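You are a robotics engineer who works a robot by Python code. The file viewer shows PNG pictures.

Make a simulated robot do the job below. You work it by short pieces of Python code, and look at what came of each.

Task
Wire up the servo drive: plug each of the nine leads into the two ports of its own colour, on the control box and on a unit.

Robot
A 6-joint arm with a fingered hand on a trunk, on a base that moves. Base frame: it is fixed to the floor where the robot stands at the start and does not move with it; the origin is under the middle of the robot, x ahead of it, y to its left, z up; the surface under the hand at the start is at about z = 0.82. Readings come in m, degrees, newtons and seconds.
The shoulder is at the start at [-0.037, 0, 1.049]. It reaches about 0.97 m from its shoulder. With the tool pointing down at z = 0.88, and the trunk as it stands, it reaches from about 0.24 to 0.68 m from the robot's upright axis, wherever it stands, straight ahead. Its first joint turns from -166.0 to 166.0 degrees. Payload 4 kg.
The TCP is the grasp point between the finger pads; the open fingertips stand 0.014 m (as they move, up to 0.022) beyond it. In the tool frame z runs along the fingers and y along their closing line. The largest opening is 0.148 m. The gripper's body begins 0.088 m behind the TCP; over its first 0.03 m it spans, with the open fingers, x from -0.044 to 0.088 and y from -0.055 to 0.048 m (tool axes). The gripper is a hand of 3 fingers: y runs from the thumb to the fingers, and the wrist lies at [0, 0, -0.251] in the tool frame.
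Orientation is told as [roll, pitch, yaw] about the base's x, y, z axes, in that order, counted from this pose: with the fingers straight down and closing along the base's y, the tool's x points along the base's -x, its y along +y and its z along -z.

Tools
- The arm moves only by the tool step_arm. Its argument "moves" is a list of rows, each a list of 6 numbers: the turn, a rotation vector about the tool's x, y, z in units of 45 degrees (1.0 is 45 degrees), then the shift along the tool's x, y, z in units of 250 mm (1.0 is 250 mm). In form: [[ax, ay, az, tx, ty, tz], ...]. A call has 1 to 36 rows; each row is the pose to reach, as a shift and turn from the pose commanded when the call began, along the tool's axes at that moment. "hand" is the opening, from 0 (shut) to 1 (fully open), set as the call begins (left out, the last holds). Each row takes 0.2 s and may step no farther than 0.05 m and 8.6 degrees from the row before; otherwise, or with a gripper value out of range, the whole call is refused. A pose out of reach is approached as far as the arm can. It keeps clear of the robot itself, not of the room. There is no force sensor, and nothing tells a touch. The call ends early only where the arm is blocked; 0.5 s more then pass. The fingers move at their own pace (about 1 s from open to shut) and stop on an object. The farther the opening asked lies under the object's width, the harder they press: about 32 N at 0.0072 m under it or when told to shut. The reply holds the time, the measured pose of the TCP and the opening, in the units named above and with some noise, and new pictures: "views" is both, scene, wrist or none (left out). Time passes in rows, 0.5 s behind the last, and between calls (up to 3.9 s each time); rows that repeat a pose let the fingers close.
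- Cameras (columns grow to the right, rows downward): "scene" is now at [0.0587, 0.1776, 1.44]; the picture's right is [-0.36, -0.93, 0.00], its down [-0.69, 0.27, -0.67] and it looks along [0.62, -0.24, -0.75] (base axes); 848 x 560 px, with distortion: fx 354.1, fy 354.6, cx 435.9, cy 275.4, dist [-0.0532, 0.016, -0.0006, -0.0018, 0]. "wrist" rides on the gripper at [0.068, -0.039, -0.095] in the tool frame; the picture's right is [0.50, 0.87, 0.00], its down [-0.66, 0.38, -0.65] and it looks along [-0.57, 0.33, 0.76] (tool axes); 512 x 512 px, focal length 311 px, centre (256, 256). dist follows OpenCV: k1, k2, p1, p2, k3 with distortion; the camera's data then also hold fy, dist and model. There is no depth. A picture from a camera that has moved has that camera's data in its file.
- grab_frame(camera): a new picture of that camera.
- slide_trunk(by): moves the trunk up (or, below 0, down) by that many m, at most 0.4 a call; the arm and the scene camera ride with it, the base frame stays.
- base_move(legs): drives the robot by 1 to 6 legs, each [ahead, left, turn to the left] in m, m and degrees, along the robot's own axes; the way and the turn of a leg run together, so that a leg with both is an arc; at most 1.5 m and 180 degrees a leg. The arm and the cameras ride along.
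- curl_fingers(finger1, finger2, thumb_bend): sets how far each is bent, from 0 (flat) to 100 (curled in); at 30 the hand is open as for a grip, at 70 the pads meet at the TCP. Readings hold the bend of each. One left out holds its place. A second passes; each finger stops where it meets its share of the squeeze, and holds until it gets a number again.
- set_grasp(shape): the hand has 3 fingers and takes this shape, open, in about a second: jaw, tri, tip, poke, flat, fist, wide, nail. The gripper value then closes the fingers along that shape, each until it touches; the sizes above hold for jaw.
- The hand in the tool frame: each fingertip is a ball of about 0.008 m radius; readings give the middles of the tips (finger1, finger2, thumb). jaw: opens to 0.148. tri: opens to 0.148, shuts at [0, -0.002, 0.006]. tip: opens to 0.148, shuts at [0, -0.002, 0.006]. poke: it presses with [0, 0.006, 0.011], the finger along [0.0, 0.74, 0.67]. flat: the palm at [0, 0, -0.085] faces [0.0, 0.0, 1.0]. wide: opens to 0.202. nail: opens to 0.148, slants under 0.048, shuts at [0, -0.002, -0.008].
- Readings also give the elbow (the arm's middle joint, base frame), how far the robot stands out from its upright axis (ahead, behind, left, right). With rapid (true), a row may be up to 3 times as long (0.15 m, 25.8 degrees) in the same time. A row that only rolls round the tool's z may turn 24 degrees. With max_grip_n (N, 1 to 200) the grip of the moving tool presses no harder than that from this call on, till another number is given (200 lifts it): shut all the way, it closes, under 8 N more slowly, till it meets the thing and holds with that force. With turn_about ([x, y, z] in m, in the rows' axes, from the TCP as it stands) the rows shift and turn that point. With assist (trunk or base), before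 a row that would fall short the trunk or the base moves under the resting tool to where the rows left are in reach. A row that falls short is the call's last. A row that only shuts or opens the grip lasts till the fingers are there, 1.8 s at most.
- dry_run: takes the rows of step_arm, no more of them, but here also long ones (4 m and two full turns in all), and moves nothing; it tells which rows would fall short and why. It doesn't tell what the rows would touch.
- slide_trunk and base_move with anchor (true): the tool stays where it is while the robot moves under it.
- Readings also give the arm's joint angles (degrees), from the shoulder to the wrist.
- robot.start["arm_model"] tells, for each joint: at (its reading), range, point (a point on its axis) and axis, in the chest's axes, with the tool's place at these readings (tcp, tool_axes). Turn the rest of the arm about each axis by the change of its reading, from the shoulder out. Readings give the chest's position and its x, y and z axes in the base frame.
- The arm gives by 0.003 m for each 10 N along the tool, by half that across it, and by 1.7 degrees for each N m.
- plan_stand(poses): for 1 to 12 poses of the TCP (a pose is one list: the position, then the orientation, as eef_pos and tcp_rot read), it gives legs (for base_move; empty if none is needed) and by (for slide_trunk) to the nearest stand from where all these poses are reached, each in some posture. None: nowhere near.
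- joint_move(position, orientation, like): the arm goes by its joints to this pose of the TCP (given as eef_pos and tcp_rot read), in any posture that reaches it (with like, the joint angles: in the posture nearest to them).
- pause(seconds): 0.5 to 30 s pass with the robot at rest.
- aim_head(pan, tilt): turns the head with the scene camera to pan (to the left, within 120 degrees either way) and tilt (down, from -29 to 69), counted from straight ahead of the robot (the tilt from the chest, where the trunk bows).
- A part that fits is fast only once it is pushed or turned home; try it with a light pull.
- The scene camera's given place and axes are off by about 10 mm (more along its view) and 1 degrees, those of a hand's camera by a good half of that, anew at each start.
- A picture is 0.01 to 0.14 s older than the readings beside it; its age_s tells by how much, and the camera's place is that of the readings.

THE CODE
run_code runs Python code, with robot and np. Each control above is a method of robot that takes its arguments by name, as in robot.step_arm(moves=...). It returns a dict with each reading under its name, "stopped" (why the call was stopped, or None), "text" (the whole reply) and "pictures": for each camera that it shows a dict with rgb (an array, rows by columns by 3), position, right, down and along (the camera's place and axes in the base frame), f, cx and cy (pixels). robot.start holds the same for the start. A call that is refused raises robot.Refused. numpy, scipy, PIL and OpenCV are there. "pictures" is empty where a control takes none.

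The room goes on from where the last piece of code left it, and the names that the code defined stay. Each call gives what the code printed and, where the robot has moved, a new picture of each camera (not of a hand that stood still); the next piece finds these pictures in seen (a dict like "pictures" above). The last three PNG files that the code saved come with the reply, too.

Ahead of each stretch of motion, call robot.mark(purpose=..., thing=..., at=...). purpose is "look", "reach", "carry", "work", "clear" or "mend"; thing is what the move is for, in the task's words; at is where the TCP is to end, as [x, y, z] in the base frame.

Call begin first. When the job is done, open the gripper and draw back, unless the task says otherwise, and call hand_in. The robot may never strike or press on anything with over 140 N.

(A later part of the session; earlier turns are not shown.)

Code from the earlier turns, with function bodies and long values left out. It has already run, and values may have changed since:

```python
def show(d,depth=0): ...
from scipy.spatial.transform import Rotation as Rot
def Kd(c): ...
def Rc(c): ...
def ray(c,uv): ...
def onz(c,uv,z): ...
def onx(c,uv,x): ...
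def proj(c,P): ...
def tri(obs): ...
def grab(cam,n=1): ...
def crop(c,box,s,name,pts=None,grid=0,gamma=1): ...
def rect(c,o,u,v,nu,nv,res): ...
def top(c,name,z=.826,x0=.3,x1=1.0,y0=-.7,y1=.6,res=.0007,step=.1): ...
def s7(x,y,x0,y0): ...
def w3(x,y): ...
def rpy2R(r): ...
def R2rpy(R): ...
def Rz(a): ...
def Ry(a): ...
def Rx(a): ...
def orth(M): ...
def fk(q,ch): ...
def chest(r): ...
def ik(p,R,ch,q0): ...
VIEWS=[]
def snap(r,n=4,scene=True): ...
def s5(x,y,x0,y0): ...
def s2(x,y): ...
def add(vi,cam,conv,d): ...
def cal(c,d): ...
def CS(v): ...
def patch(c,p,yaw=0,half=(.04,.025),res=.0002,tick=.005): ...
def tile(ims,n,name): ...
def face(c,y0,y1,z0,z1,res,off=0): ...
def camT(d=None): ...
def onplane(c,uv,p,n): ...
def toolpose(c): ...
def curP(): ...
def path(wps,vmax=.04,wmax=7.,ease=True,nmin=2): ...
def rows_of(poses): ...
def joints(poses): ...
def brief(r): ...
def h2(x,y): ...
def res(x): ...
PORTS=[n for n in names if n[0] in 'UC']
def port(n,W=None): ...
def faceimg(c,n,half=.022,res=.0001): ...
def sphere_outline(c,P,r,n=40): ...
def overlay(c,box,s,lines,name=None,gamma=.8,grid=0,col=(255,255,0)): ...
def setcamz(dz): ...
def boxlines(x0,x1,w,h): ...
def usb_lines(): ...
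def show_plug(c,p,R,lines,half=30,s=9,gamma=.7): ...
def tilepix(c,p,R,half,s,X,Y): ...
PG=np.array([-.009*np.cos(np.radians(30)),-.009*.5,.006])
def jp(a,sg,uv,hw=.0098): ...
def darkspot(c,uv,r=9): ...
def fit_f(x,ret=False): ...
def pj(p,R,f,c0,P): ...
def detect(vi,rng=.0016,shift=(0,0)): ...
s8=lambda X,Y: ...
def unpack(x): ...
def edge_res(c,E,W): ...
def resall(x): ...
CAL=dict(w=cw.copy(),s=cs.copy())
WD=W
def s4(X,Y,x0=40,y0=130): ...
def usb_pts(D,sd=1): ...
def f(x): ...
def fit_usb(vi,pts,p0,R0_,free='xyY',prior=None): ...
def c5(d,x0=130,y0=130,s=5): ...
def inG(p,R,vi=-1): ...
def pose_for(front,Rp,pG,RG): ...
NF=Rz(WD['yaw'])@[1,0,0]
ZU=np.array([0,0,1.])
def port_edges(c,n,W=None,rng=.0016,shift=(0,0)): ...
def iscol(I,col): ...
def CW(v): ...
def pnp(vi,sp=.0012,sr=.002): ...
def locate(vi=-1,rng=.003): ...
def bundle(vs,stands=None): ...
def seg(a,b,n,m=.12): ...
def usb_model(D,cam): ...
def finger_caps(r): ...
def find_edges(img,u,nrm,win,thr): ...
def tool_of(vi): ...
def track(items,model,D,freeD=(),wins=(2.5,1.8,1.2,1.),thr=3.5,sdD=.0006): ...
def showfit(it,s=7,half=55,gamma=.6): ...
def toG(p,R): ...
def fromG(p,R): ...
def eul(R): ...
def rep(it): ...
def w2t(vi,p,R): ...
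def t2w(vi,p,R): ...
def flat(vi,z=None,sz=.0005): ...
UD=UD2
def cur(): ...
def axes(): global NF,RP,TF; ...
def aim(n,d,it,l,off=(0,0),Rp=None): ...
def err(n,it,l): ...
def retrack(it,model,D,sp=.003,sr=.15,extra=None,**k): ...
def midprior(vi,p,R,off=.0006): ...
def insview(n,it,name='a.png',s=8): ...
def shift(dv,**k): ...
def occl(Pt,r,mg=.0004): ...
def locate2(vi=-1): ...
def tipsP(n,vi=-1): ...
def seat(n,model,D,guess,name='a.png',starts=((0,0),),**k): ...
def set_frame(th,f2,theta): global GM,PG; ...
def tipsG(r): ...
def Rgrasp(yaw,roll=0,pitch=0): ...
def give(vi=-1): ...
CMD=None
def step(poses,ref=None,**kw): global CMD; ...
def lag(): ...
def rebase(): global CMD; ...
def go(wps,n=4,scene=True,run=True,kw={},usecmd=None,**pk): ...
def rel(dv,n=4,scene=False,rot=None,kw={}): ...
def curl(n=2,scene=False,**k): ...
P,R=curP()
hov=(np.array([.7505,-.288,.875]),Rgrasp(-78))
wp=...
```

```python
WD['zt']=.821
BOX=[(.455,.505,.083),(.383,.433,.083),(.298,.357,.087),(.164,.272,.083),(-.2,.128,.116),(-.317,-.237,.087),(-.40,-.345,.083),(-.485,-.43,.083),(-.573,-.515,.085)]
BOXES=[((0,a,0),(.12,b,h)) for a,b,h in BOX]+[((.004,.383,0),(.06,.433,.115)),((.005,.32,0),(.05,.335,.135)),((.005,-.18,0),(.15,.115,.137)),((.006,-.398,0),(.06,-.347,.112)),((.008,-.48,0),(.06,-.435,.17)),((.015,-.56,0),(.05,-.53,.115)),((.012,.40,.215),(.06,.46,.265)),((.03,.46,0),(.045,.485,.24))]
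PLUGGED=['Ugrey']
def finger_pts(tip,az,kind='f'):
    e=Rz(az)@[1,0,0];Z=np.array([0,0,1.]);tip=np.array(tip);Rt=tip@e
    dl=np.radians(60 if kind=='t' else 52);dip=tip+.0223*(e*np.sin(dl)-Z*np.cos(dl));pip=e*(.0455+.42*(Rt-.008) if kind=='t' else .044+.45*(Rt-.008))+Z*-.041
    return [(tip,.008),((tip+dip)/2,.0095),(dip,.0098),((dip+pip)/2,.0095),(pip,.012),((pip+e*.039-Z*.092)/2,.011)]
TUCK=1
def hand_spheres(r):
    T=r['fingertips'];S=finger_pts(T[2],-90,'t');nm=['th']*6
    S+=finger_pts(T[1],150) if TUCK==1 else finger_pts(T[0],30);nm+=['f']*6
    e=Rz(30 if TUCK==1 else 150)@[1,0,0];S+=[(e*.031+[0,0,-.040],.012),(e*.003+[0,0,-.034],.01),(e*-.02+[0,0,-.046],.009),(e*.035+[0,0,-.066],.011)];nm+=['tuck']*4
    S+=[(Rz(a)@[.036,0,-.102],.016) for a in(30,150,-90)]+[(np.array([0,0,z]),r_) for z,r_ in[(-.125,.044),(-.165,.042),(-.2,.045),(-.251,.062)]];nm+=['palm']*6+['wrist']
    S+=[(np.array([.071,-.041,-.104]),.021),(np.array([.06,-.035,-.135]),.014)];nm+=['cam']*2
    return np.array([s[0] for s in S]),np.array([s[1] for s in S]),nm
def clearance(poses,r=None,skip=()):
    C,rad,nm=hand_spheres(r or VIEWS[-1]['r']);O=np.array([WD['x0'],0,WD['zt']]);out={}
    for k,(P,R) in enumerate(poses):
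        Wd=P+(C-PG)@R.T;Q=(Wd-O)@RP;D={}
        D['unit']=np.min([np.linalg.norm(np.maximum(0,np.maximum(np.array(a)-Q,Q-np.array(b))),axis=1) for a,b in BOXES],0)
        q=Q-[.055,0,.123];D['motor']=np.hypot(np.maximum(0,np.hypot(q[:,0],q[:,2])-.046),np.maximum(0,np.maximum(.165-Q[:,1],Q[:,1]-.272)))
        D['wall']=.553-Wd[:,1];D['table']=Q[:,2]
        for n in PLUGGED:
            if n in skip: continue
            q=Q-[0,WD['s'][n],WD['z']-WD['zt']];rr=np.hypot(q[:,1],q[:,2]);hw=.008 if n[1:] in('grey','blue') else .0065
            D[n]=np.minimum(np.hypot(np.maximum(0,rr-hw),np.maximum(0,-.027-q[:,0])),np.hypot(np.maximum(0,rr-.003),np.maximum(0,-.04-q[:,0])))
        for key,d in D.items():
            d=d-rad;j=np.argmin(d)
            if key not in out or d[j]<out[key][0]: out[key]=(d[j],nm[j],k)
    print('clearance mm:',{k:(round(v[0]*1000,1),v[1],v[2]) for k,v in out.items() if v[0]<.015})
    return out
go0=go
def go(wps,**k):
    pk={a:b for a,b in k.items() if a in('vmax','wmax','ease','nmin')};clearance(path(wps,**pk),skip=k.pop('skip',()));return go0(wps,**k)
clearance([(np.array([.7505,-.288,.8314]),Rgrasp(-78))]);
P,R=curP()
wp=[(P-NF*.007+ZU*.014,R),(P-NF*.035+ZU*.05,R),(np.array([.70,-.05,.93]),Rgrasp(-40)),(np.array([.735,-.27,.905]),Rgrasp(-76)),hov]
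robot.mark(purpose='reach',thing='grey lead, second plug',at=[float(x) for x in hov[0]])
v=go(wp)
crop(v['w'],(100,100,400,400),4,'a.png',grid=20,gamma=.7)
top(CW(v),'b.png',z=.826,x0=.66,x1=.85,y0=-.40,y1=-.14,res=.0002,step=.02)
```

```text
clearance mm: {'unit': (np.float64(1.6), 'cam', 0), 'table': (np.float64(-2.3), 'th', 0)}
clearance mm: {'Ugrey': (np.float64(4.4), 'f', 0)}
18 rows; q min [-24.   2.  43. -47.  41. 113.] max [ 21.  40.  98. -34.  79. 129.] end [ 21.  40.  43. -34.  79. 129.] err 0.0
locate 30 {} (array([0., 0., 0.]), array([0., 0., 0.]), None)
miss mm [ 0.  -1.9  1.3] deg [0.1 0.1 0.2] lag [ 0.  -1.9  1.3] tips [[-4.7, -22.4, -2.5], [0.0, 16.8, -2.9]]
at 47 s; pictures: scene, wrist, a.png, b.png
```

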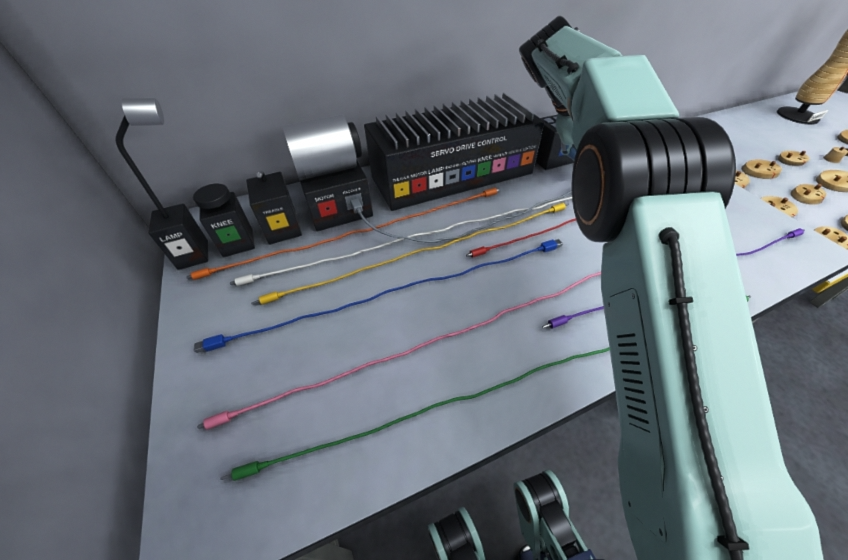

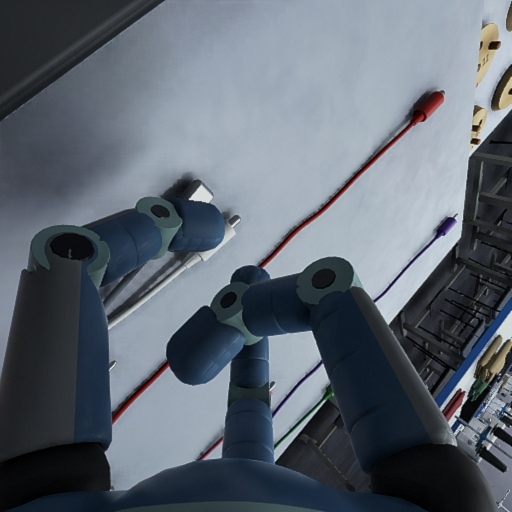

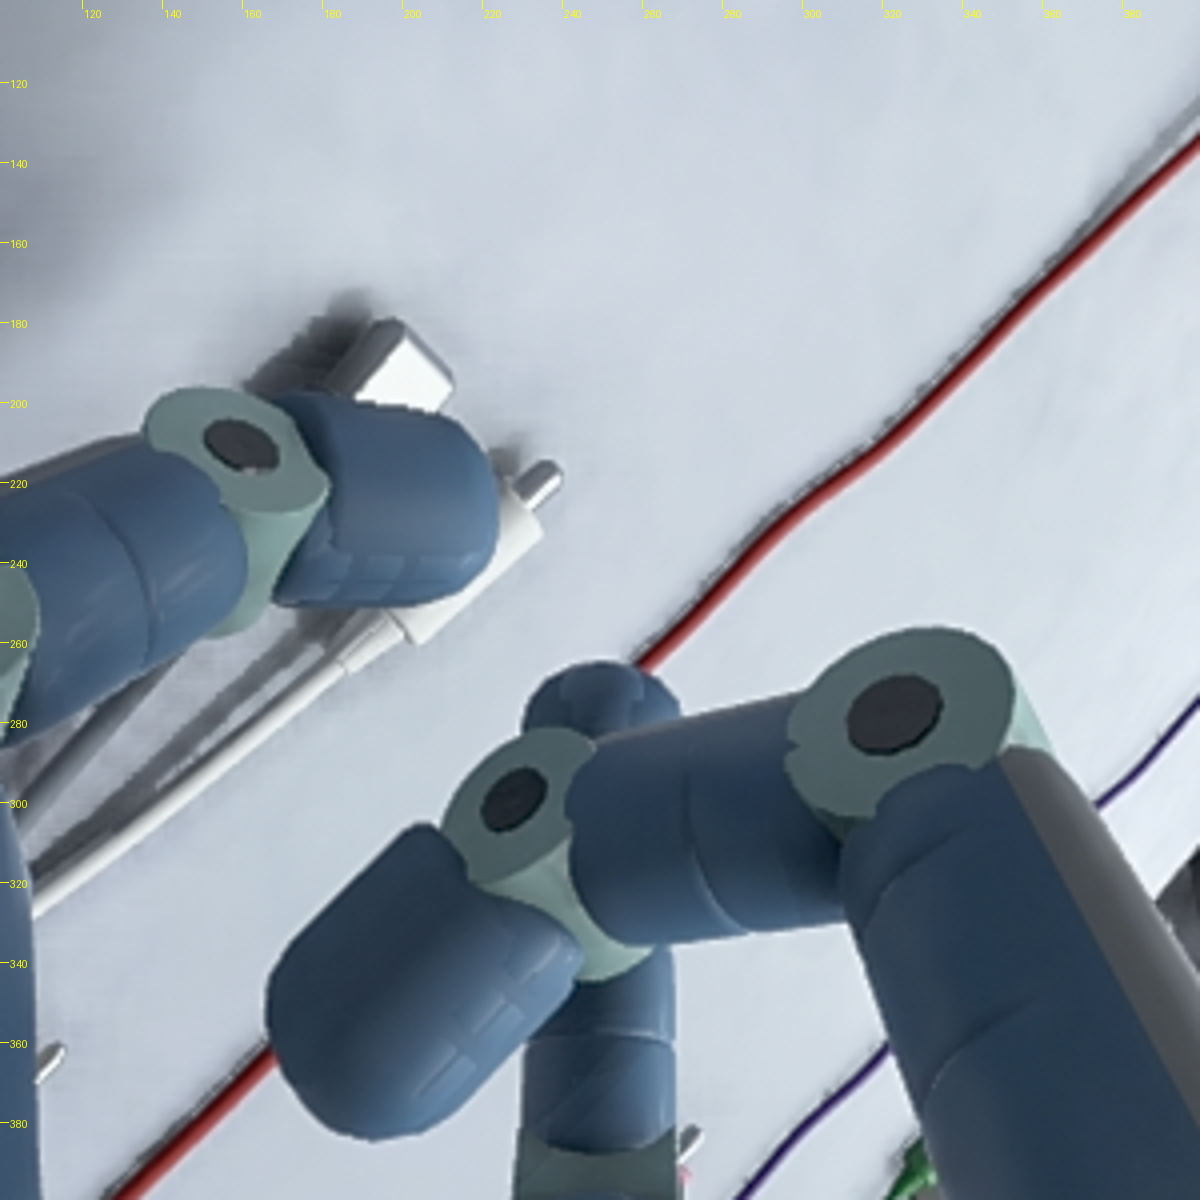

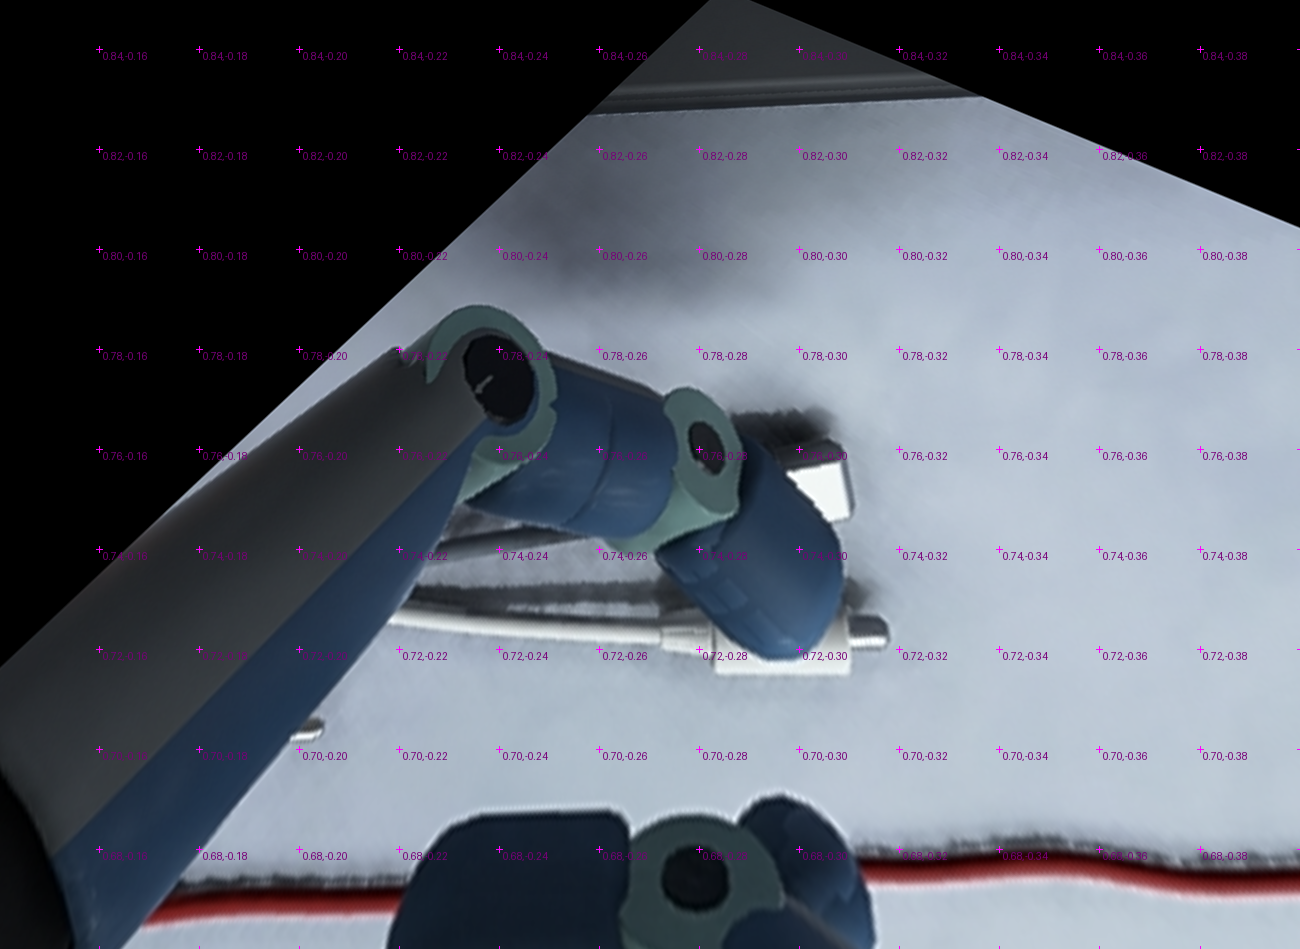

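```python
def fit_table(model,D,front,yaw,zc,vi=-1,wins=(5,3,2,1.3,1),sy=.1):
    vi%=len(VIEWS);p,R=w2t(vi,np.array([front[0],front[1],WD['zt']+zc]),Rz(yaw));fl=flat(vi,WD['zt']+zc,.0003)
    it=dict(vi=vi,p=p,R=R,prior=lambda q,S:np.r_[fl(q,S)*2,(q-p)/.005,Rot.from_matrix(R.T@S).as_rotvec()[2]/sy]);track([it],model,D,wins=wins)
    pw,Rw=t2w(vi,it['p'],it['R']);print('on table',pw,eul(Rw),'n',it['ok'].sum(),'med',np.median(abs(it['e'])).round(2));return pw,eul(Rw)[2],it
pw,yw,it=fit_table(usb_model,UD,(.7518,-.297),-78,.0055)
showfit(it,s=9,half=55).save('a.png')
c=CW(VIEWS[-1]);a=onz(c,c5(dict(a=(168,668)),100,100,4)['a'],.8245);b=onz(c,c5(dict(a=(25,810)),100,100,4)['a'],.824);print(a,b,np.degrees(np.arctan2(*(pw-a)[[1,0]])))
```

```text
on table [ 0.7531 -0.2964  0.8265] [  0.   -0.  -80.6] n 38 med 0.18
[ 0.7414 -0.2544  0.8245] [ 0.7387 -0.2281  0.824 ] -74.33334894437162
at 47 s; pictures: a.png
```

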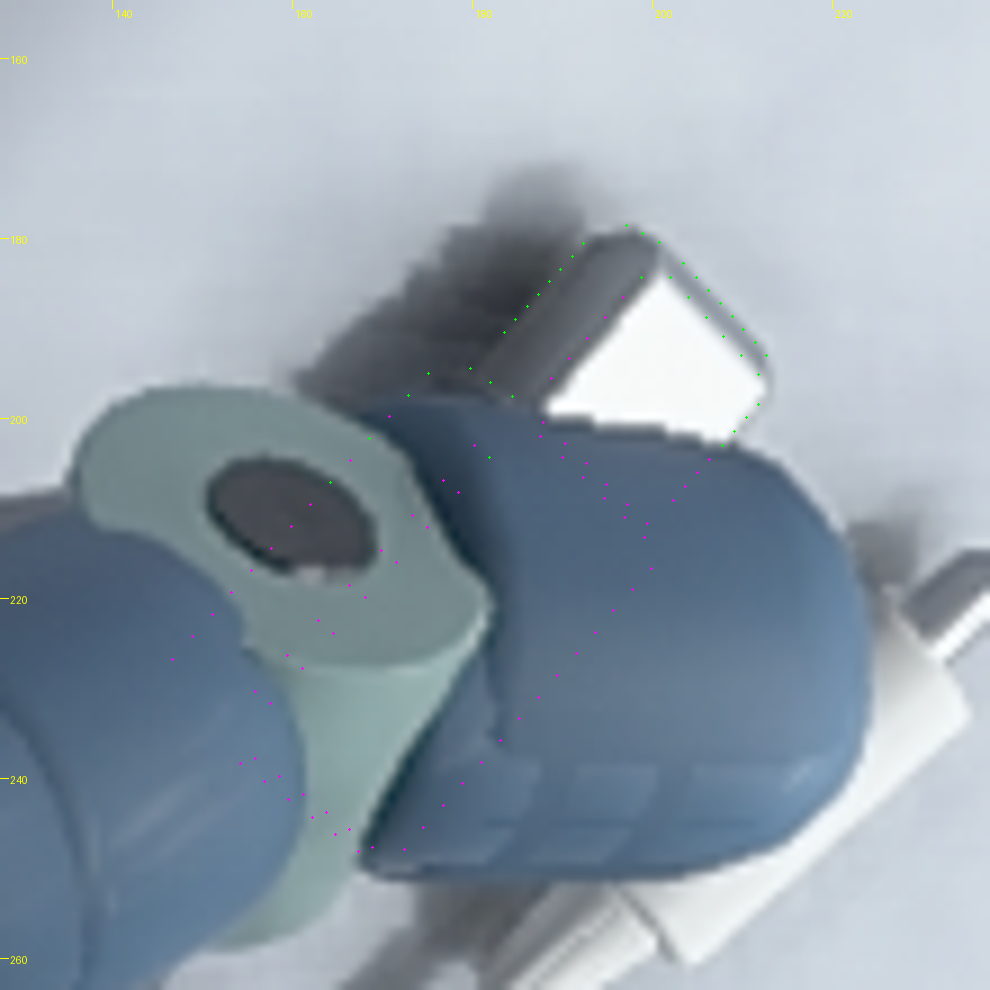

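```python
def grasp_pose(front,yaw,back=.022,side=.0055,z=.0105,roll=0):
    R=Rz(yaw);return np.array([front[0],front[1],WD['zt']+z])-R[:,0]*back+R[:,1]*side,Rgrasp(yaw,roll)
Pg,Rg=grasp_pose(pw,-77,roll=2);d=Rz(-77)[:,0]
robot.mark(purpose='reach',thing='grey lead, second plug',at=[float(x) for x in Pg])
v=go([(Pg+d*.025+ZU*.018,Rg),(Pg+d*.025+ZU*.006,Rg),(Pg+d*.015+ZU*.0015,Rg),(Pg,Rg)],vmax=.012,usecmd=False)
pw2,yw2,it=fit_table(usb_model,UD,pw,-78,.0055);rep(it)
showfit(it,s=7,half=75).save('a.png');print(curP()[0])
```

```text
clearance mm: {'unit': (np.float64(4.9), 'cam', 7), 'table': (np.float64(-1.0), 'th', 7)}
8 rows; q min [ 20.  38.  42. -34.  71. 129.] max [ 22.  42.  54. -33.  79. 136.] end [ 20.  38.  54. -34.  71. 136.] err 0.0
locate 31 {} (array([0., 0., 0.]), array([0., 0., 0.]), None)
miss mm [0.3 2.3 1.5] deg [-0.1  0.1  0.1] lag [0.2 0.5 2.8] tips [[-4.9, -22.9, -2.2], [0.0, 16.8, -2.9]]
on table [ 0.753  -0.2952  0.8265] [  0.    0.1 -78.3] n 78 med 0.17
31 G [23.  -6.3 -6.4] [-1.9  0.1 -1.4] sd [0.1 0.1 0.1] [0.3 0.3 0.4] n 78 med 0.17 tips in plug [[-27.5, -17.4, 3.6], [-23.5, 22.4, 4.2]]
[ 0.7537 -0.2714  0.833 ]
at 49 s; pictures: scene, wrist, a.png
```

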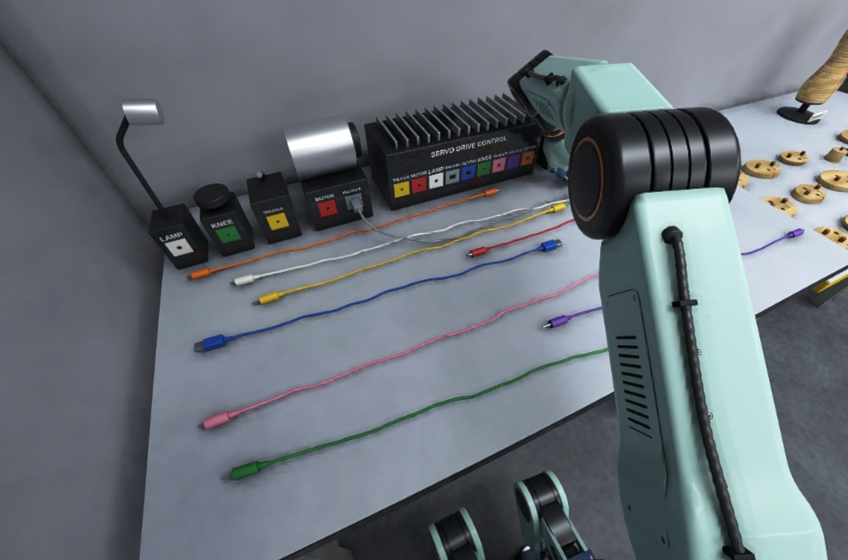

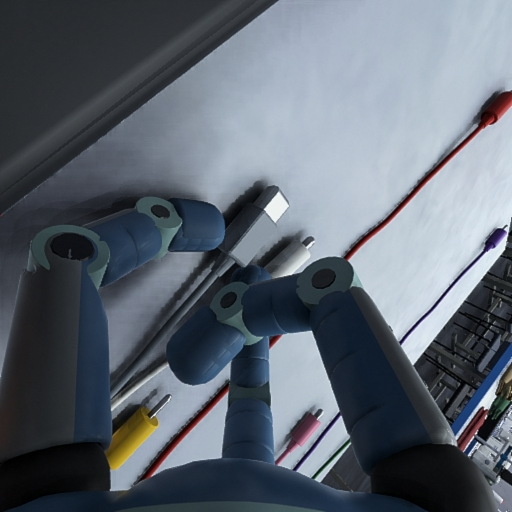

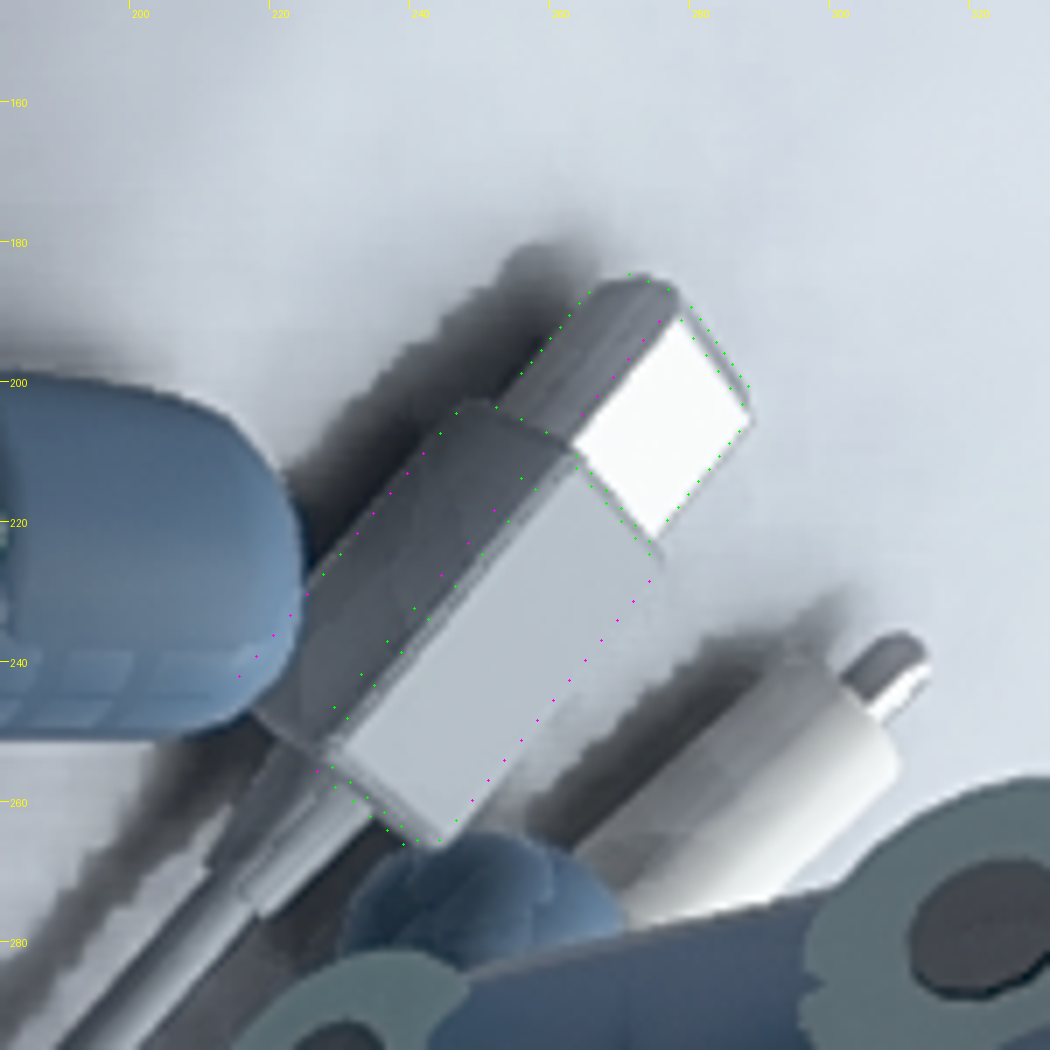

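```python
c=CW(VIEWS[-1]);print(onz(c,[(312,238.5),(302,247),(278,268)],.8275))
tp,tR=cur();print(tp+np.array(VIEWS[-1]['r']['fingertips'])@tR.T)
top(c,'b.png',z=.8275,x0=.69,x1=.80,y0=-.35,y1=-.2,res=.00012,step=.01)
```

```text
[[ 0.7174 -0.3149  0.8275]
 [ 0.718  -0.3069  0.8275]
 [ 0.7191 -0.2884  0.8275]]
[[ 0.7545 -0.2326  0.8634]
 [ 0.7304 -0.2718  0.83  ]
 [ 0.7702 -0.2676  0.8306]]
at 49 s; pictures: b.png
```

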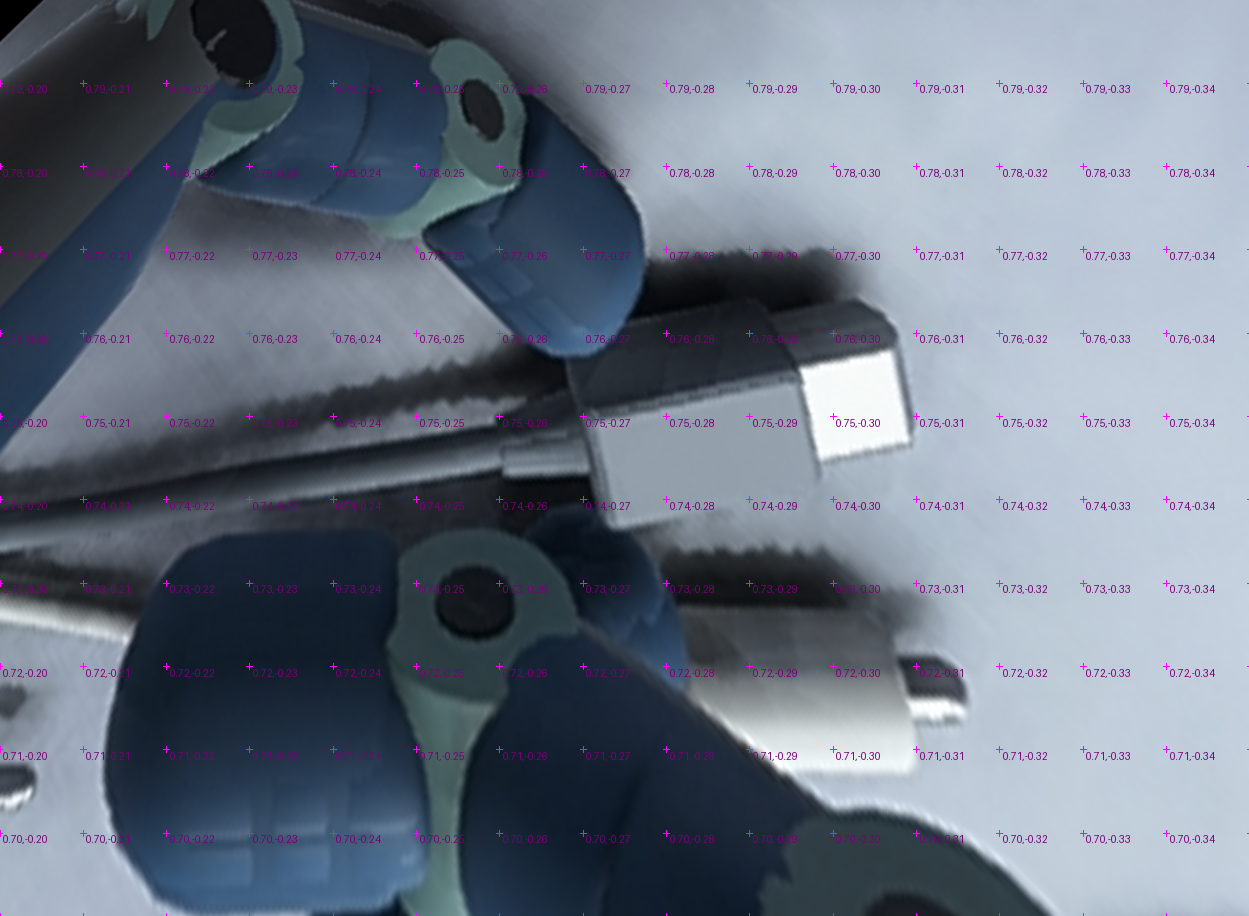

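```python
P,R=curP();step([(P+d*.002,R),(P+d*.0035,R)])
v=curl(finger2=78,thumb_bend=75,n=4)
def fit_hand(model,D,starts,wins=(4,3,2,1.3,1),sp=.004,sr=.15,mid=.0003,show='a.png',vi=-1,extra=None):
    vi%=len(VIEWS);B=[];T=tipsG(VIEWS[vi]['r'])[[1 if TUCK==1 else 0,2]]/1000;m=T.mean(0)
    for bk,dz,ro,pi,ya in starts:
        RG=Rz(ya)@Ry(pi)@Rx(ro);p,R=fromG(m+RG@[bk,0,dz],RG)
        def prior(q,S,p=p,R=R):
            Tp=(np.array(VIEWS[vi]['r']['fingertips'])[[1 if TUCK==1 else 0,2]]-q)@S
            r=np.r_[(q-p)/sp,Rot.from_matrix(R.T@S).as_rotvec()/sr,(Tp[:,1].mean()-mid)/.0006]
            return np.r_[r,extra(q,S)] if extra else r
        it=dict(vi=vi,p=p,R=R,prior=prior);track([it],model,D,wins=wins);B.append(((it['w']*np.exp(-it['e']**2/.5)).sum(),len(B),it))
    it=max(B)[2];rep(it);print('scores',[round(b[0]) for b in B])
    if show: showfit(it,s=7,half=65).save(show)
    return it
IT=fit_hand(usb_model,UD,[(.019,-.002,0,0,0),(.019,-.004,-8,0,4),(.021,-.003,8,0,0),(.017,-.003,0,0,-4)])
```

```text
locate 32 {} (array([0., 0., 0.]), array([0., 0., 0.]), None)
bend [100.0, 73.0, 85.0] tips [[0.6, -4.4, 5.7], [0.2, -8.4, 21.2]] lag [1.2 0.6 1.1]
32 G [17.  -7.8 10.5] [  5.1 -10.1  -5.4] sd [0.3 0.9 0.7] [2.7 3.1 2.3] n 15 med 0.13 tips in plug [[-17.2, 1.6, -1.9], [-14.6, -1.0, 13.6]]
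scores [9, 9, 8, 10]
at 51 s; pictures: scene, wrist, a.png
```

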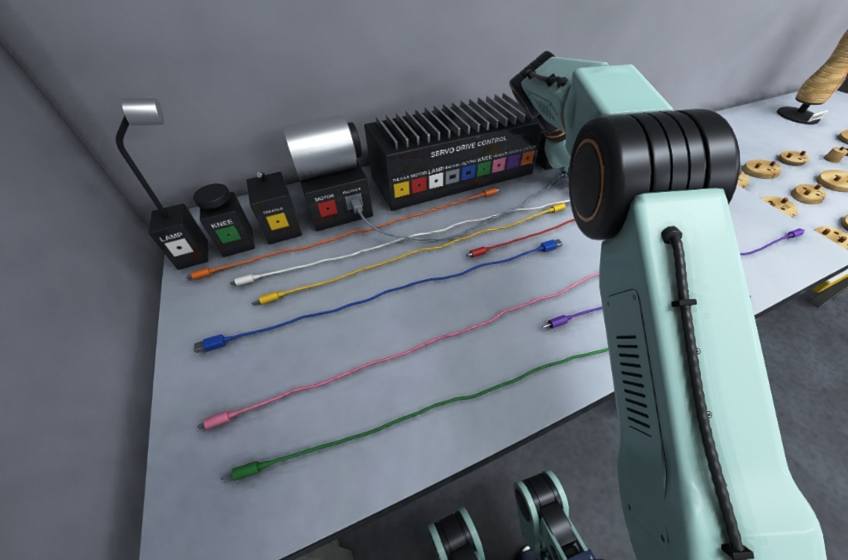

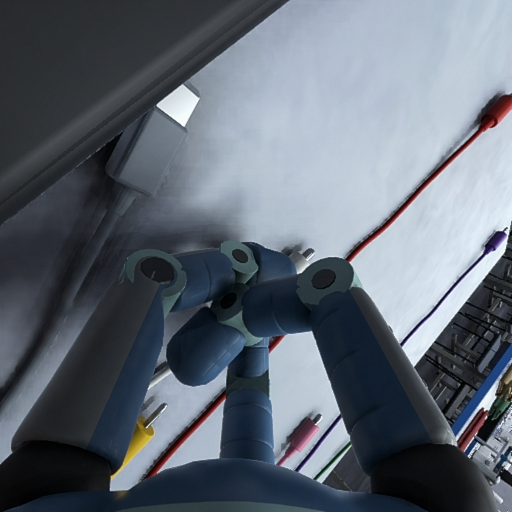

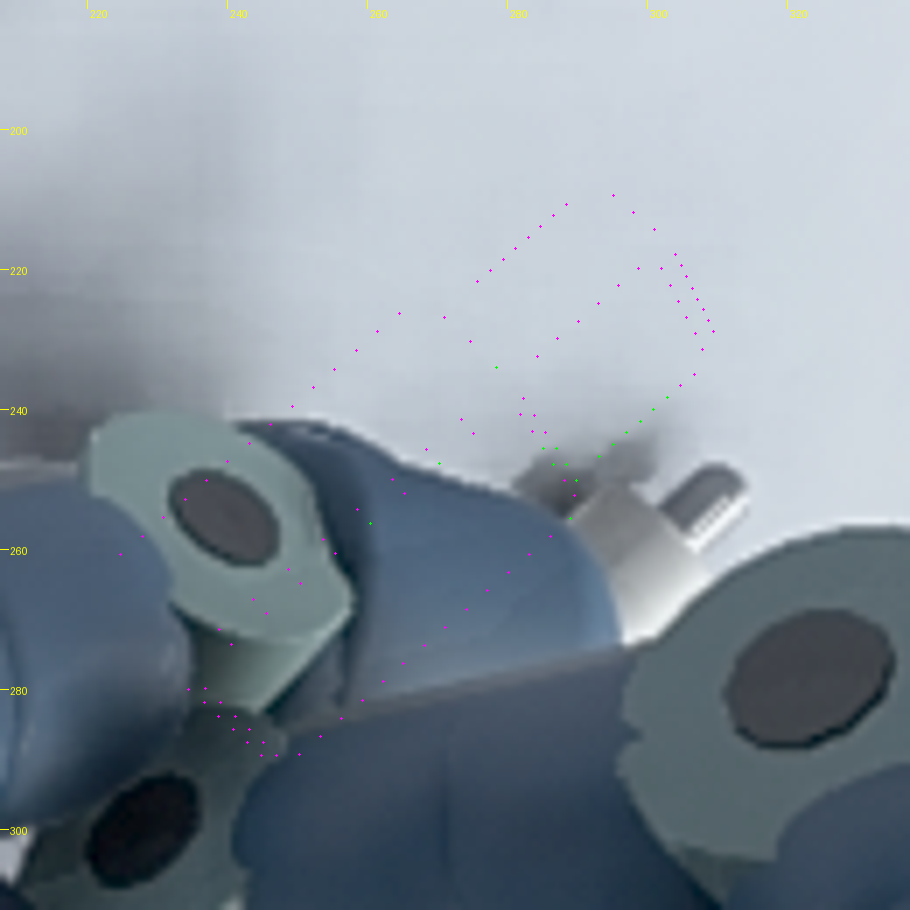

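```python
w=grab('wrist',3);c=cal(w,CAL['w'])
crop(w,(0,0,330,330),4,'a.png',grid=20,gamma=.7)
top(c,'b.png',z=.8265,x0=.69,x1=.85,y0=-.35,y1=-.15,res=.0002,step=.02)
print(np.abs(w['rgb'].astype(int)-VIEWS[-1]['w']['rgb']).mean(),w['position'],VIEWS[-1]['w']['position'])
```

```text
2.2535222371419272 [ 0.8355 -0.2496  0.9253] [ 0.8355 -0.2496  0.9253]
at 51 s; pictures: a.png, b.png
```

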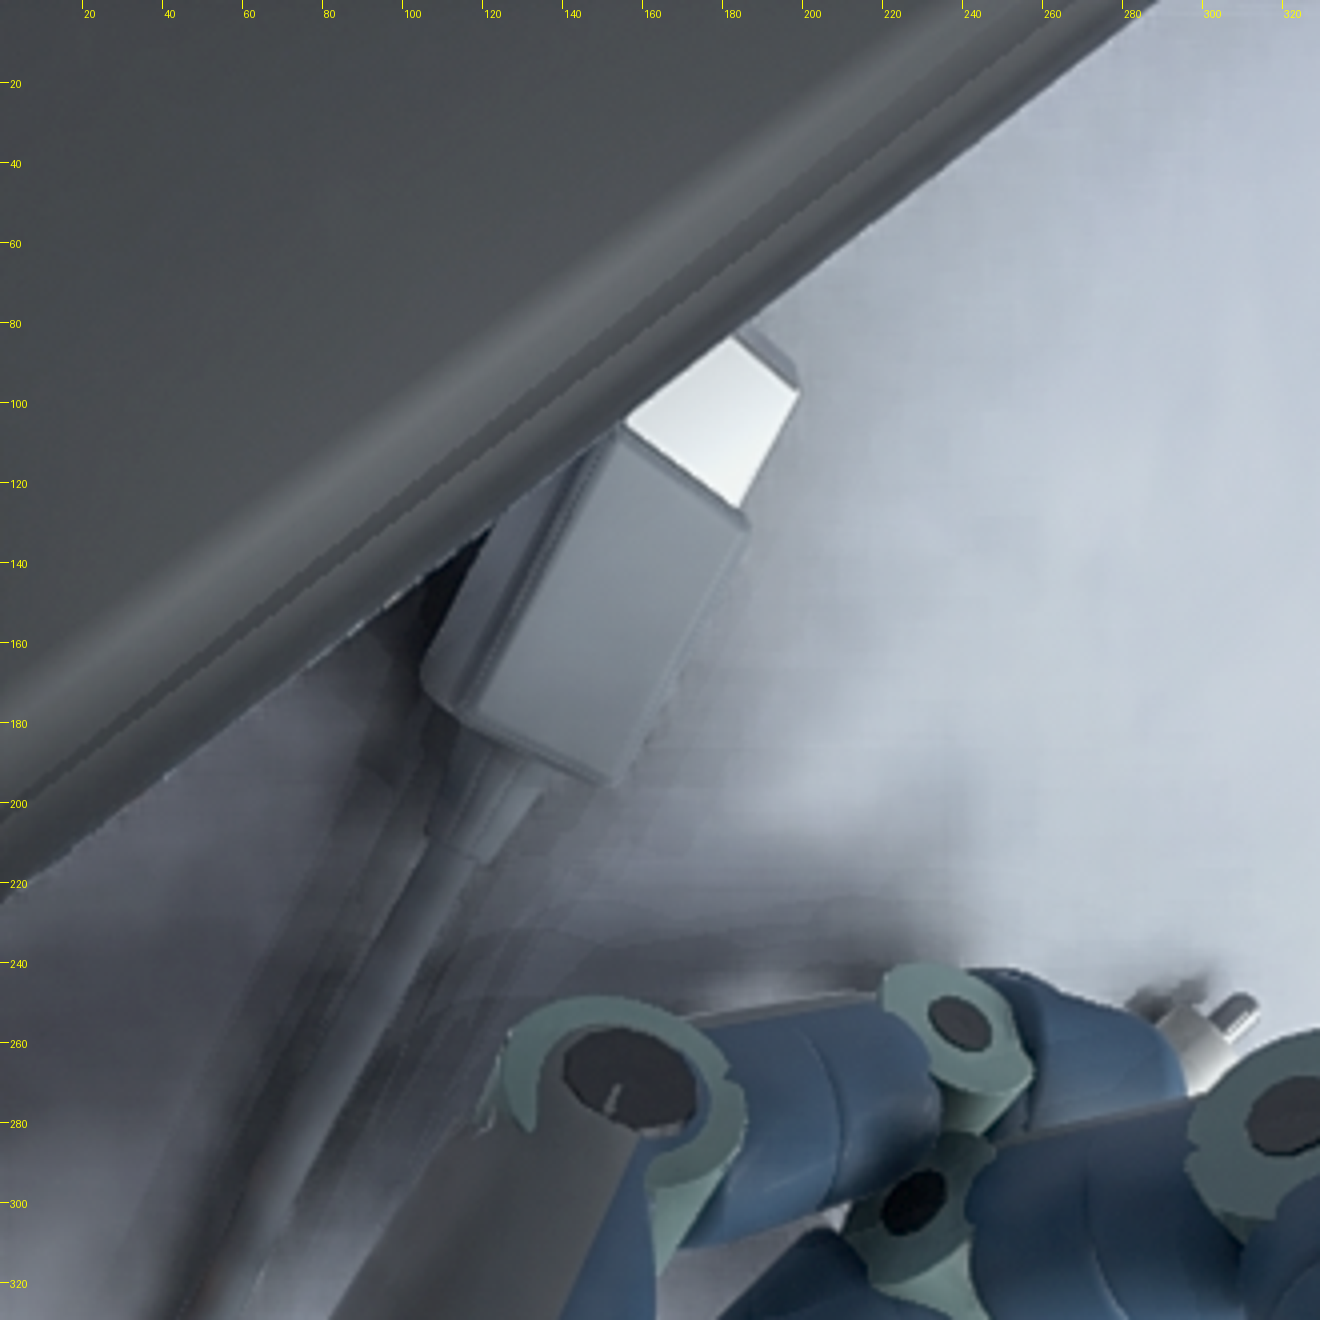

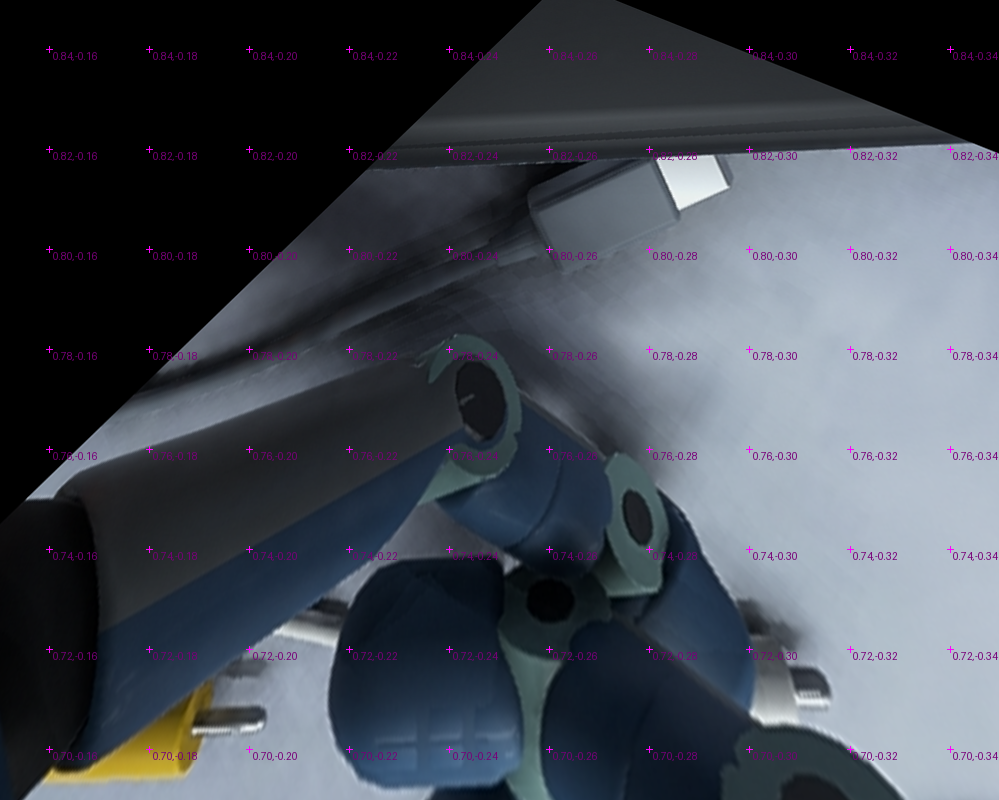

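```python
robot.mark(purpose='mend',thing='grey lead, second plug',at=[float(x) for x in cur()[0]])
v=curl(finger2=63,thumb_bend=60,n=4,scene=True)
top(CW(v),'b.png',z=.8265,x0=.69,x1=.85,y0=-.35,y1=-.15,res=.0002,step=.02)
crop(v['s'],(480,130,620,240),9,'a.png',grid=20,gamma=.8)
```

```text
locate 33 {} (array([0., 0., 0.]), array([0., 0., 0.]), None)
bend [100.0, 64.0, 62.0] tips [[-2.7, -18.5, -0.6], [0.2, 13.3, 0.5]] lag [1.3 0.6 1.4]
at 52 s; pictures: scene, wrist, b.png, a.png
```

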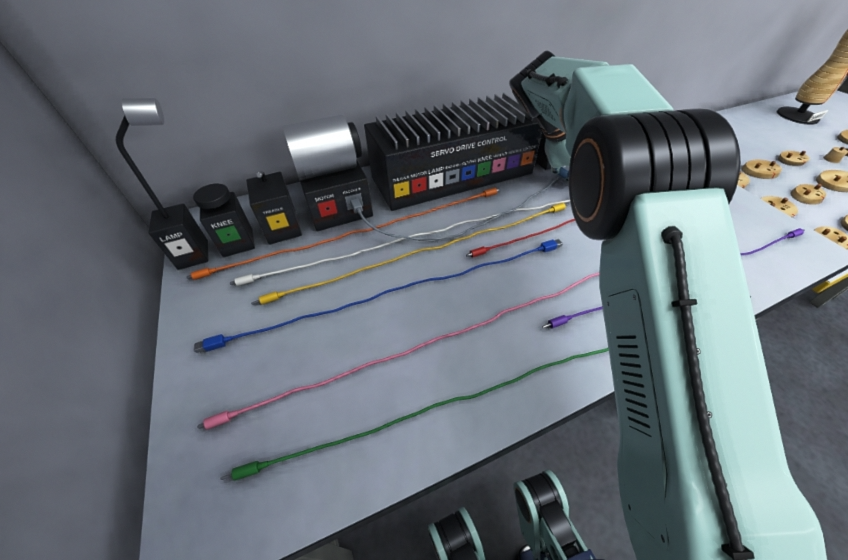

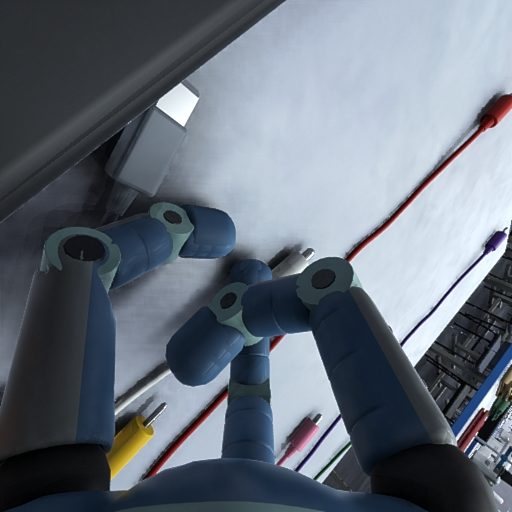

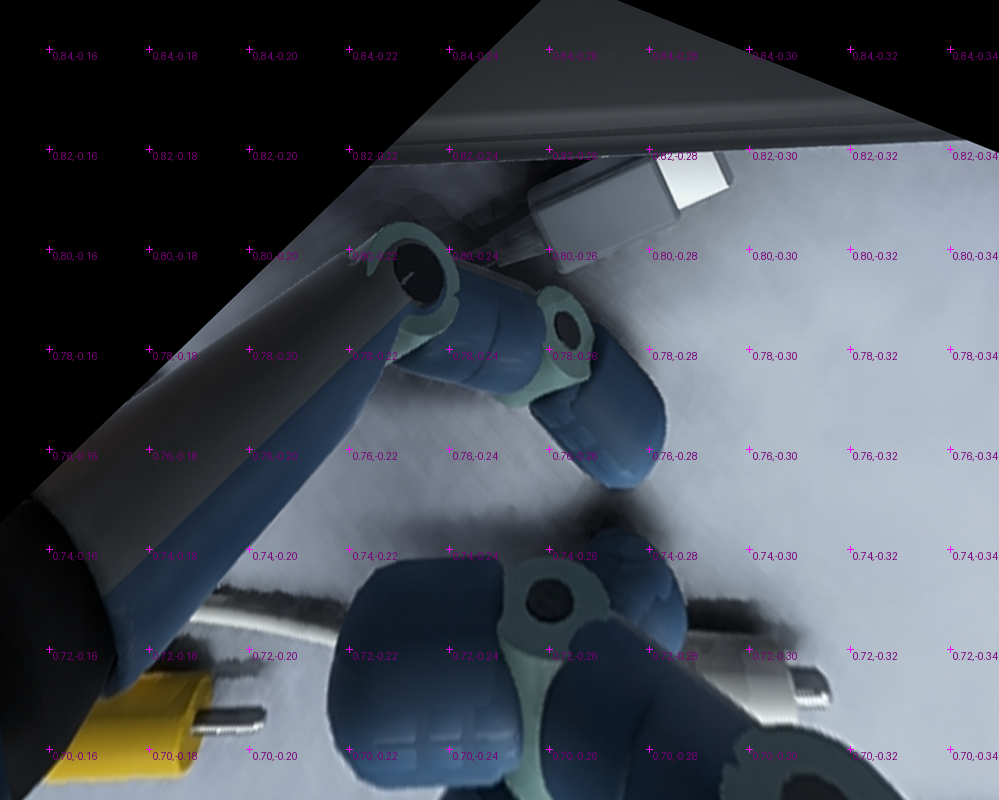

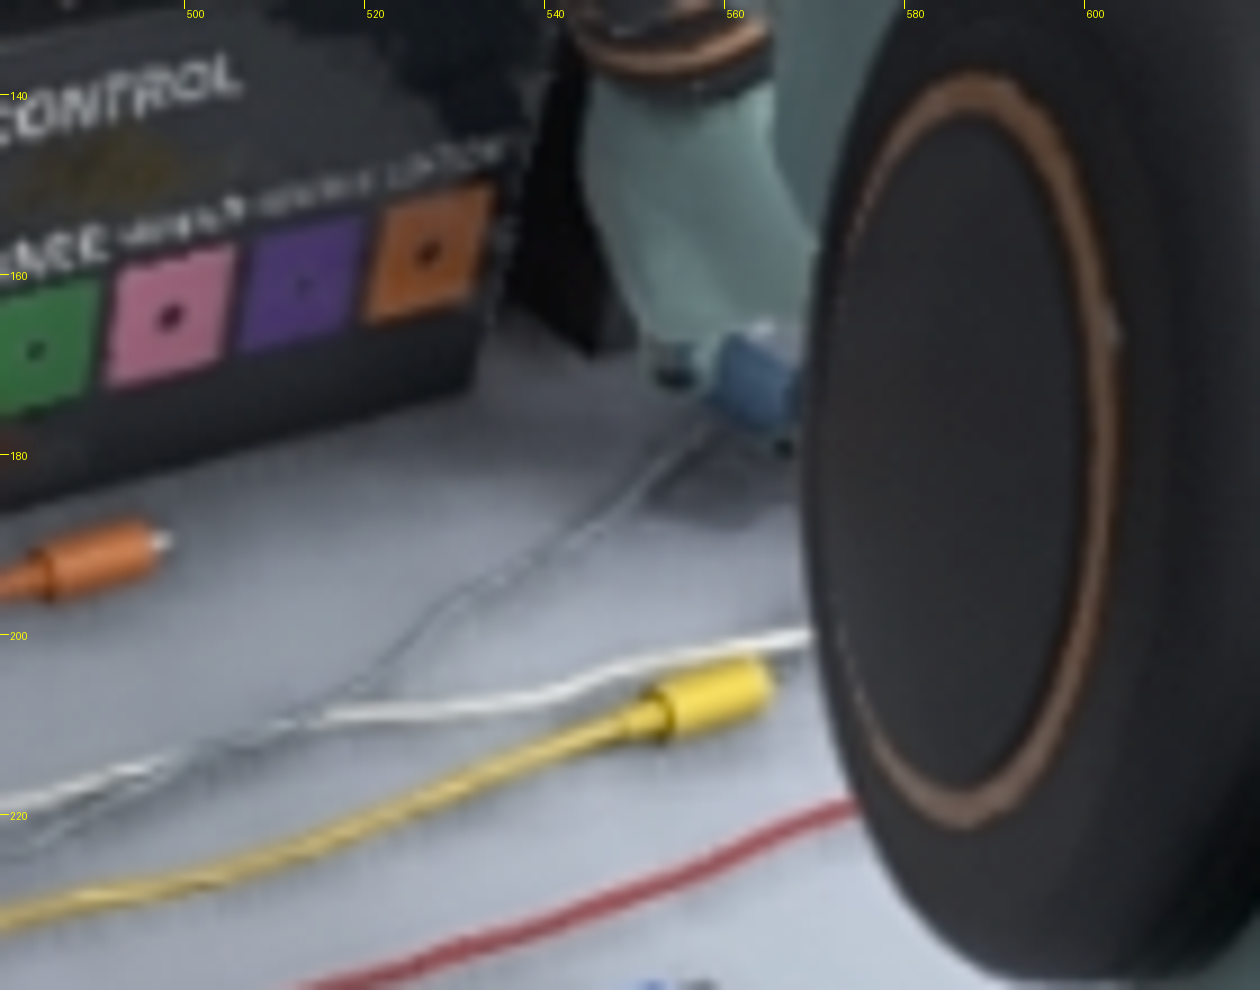

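```python
pw,yw,it=fit_table(usb_model,UD,(.8165,-.283),-68,.0055)
showfit(it,s=6,half=85).save('a.png')
d=Rz(yw)[:,0];lf=Rz(yw)[:,1]
def at_tip(k,pos,R,r=None):
    T=np.array((r or VIEWS[-1]['r'])['fingertips'][k]);return np.array(pos)-R@(T-PG),R
hk=pw-d*.037+lf*.0135;hk[2]=WD['zt']+.009;print(hk,(hk-port('Cgrey'))@NF)
for ya,ro,pi in[(0,14,14),(-10,16,16),(-5,20,20)]:
    Rh=Rgrasp(ya,ro,pi);print(ya,ro,pi,joints([at_tip(1,hk,Rh)]));clearance([at_tip(1,hk,Rh)])
```

```text
on table [ 0.8156 -0.2822  0.8265] [ -0.1  -0.1 -66.4] n 63 med 0.27
[ 0.8131 -0.2429  0.83  ] -0.02151678106166662
0 14 14 (array([[ 33.7831,  24.8299,  86.2399,  71.2782,  28.8106, -15.526 ]]), np.float64(4.371347492101462e-11))
clearance mm: {'unit': (np.float64(13.5), 'f', 0), 'table': (np.float64(-0.0), 'f', 0)}
-10 16 16 (array([[ 31.3795,  23.1896,  89.7471,  77.8315,  20.0439, -13.5093]]), np.float64(2.6506758905040706e-12))
clearance mm: {'unit': (np.float64(9.4), 'th', 0), 'table': (np.float64(-0.9), 'f', 0)}
-5 20 20 (array([[ 34.9956,  24.7932,  90.0901,  89.6787,  30.6513, -27.34  ]]), np.float64(1.85388229544386e-12))
clearance mm: {'unit': (np.float64(13.5), 'f', 0), 'table': (np.float64(-3.1), 'f', 0)}
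at 52 s; pictures: a.png
```

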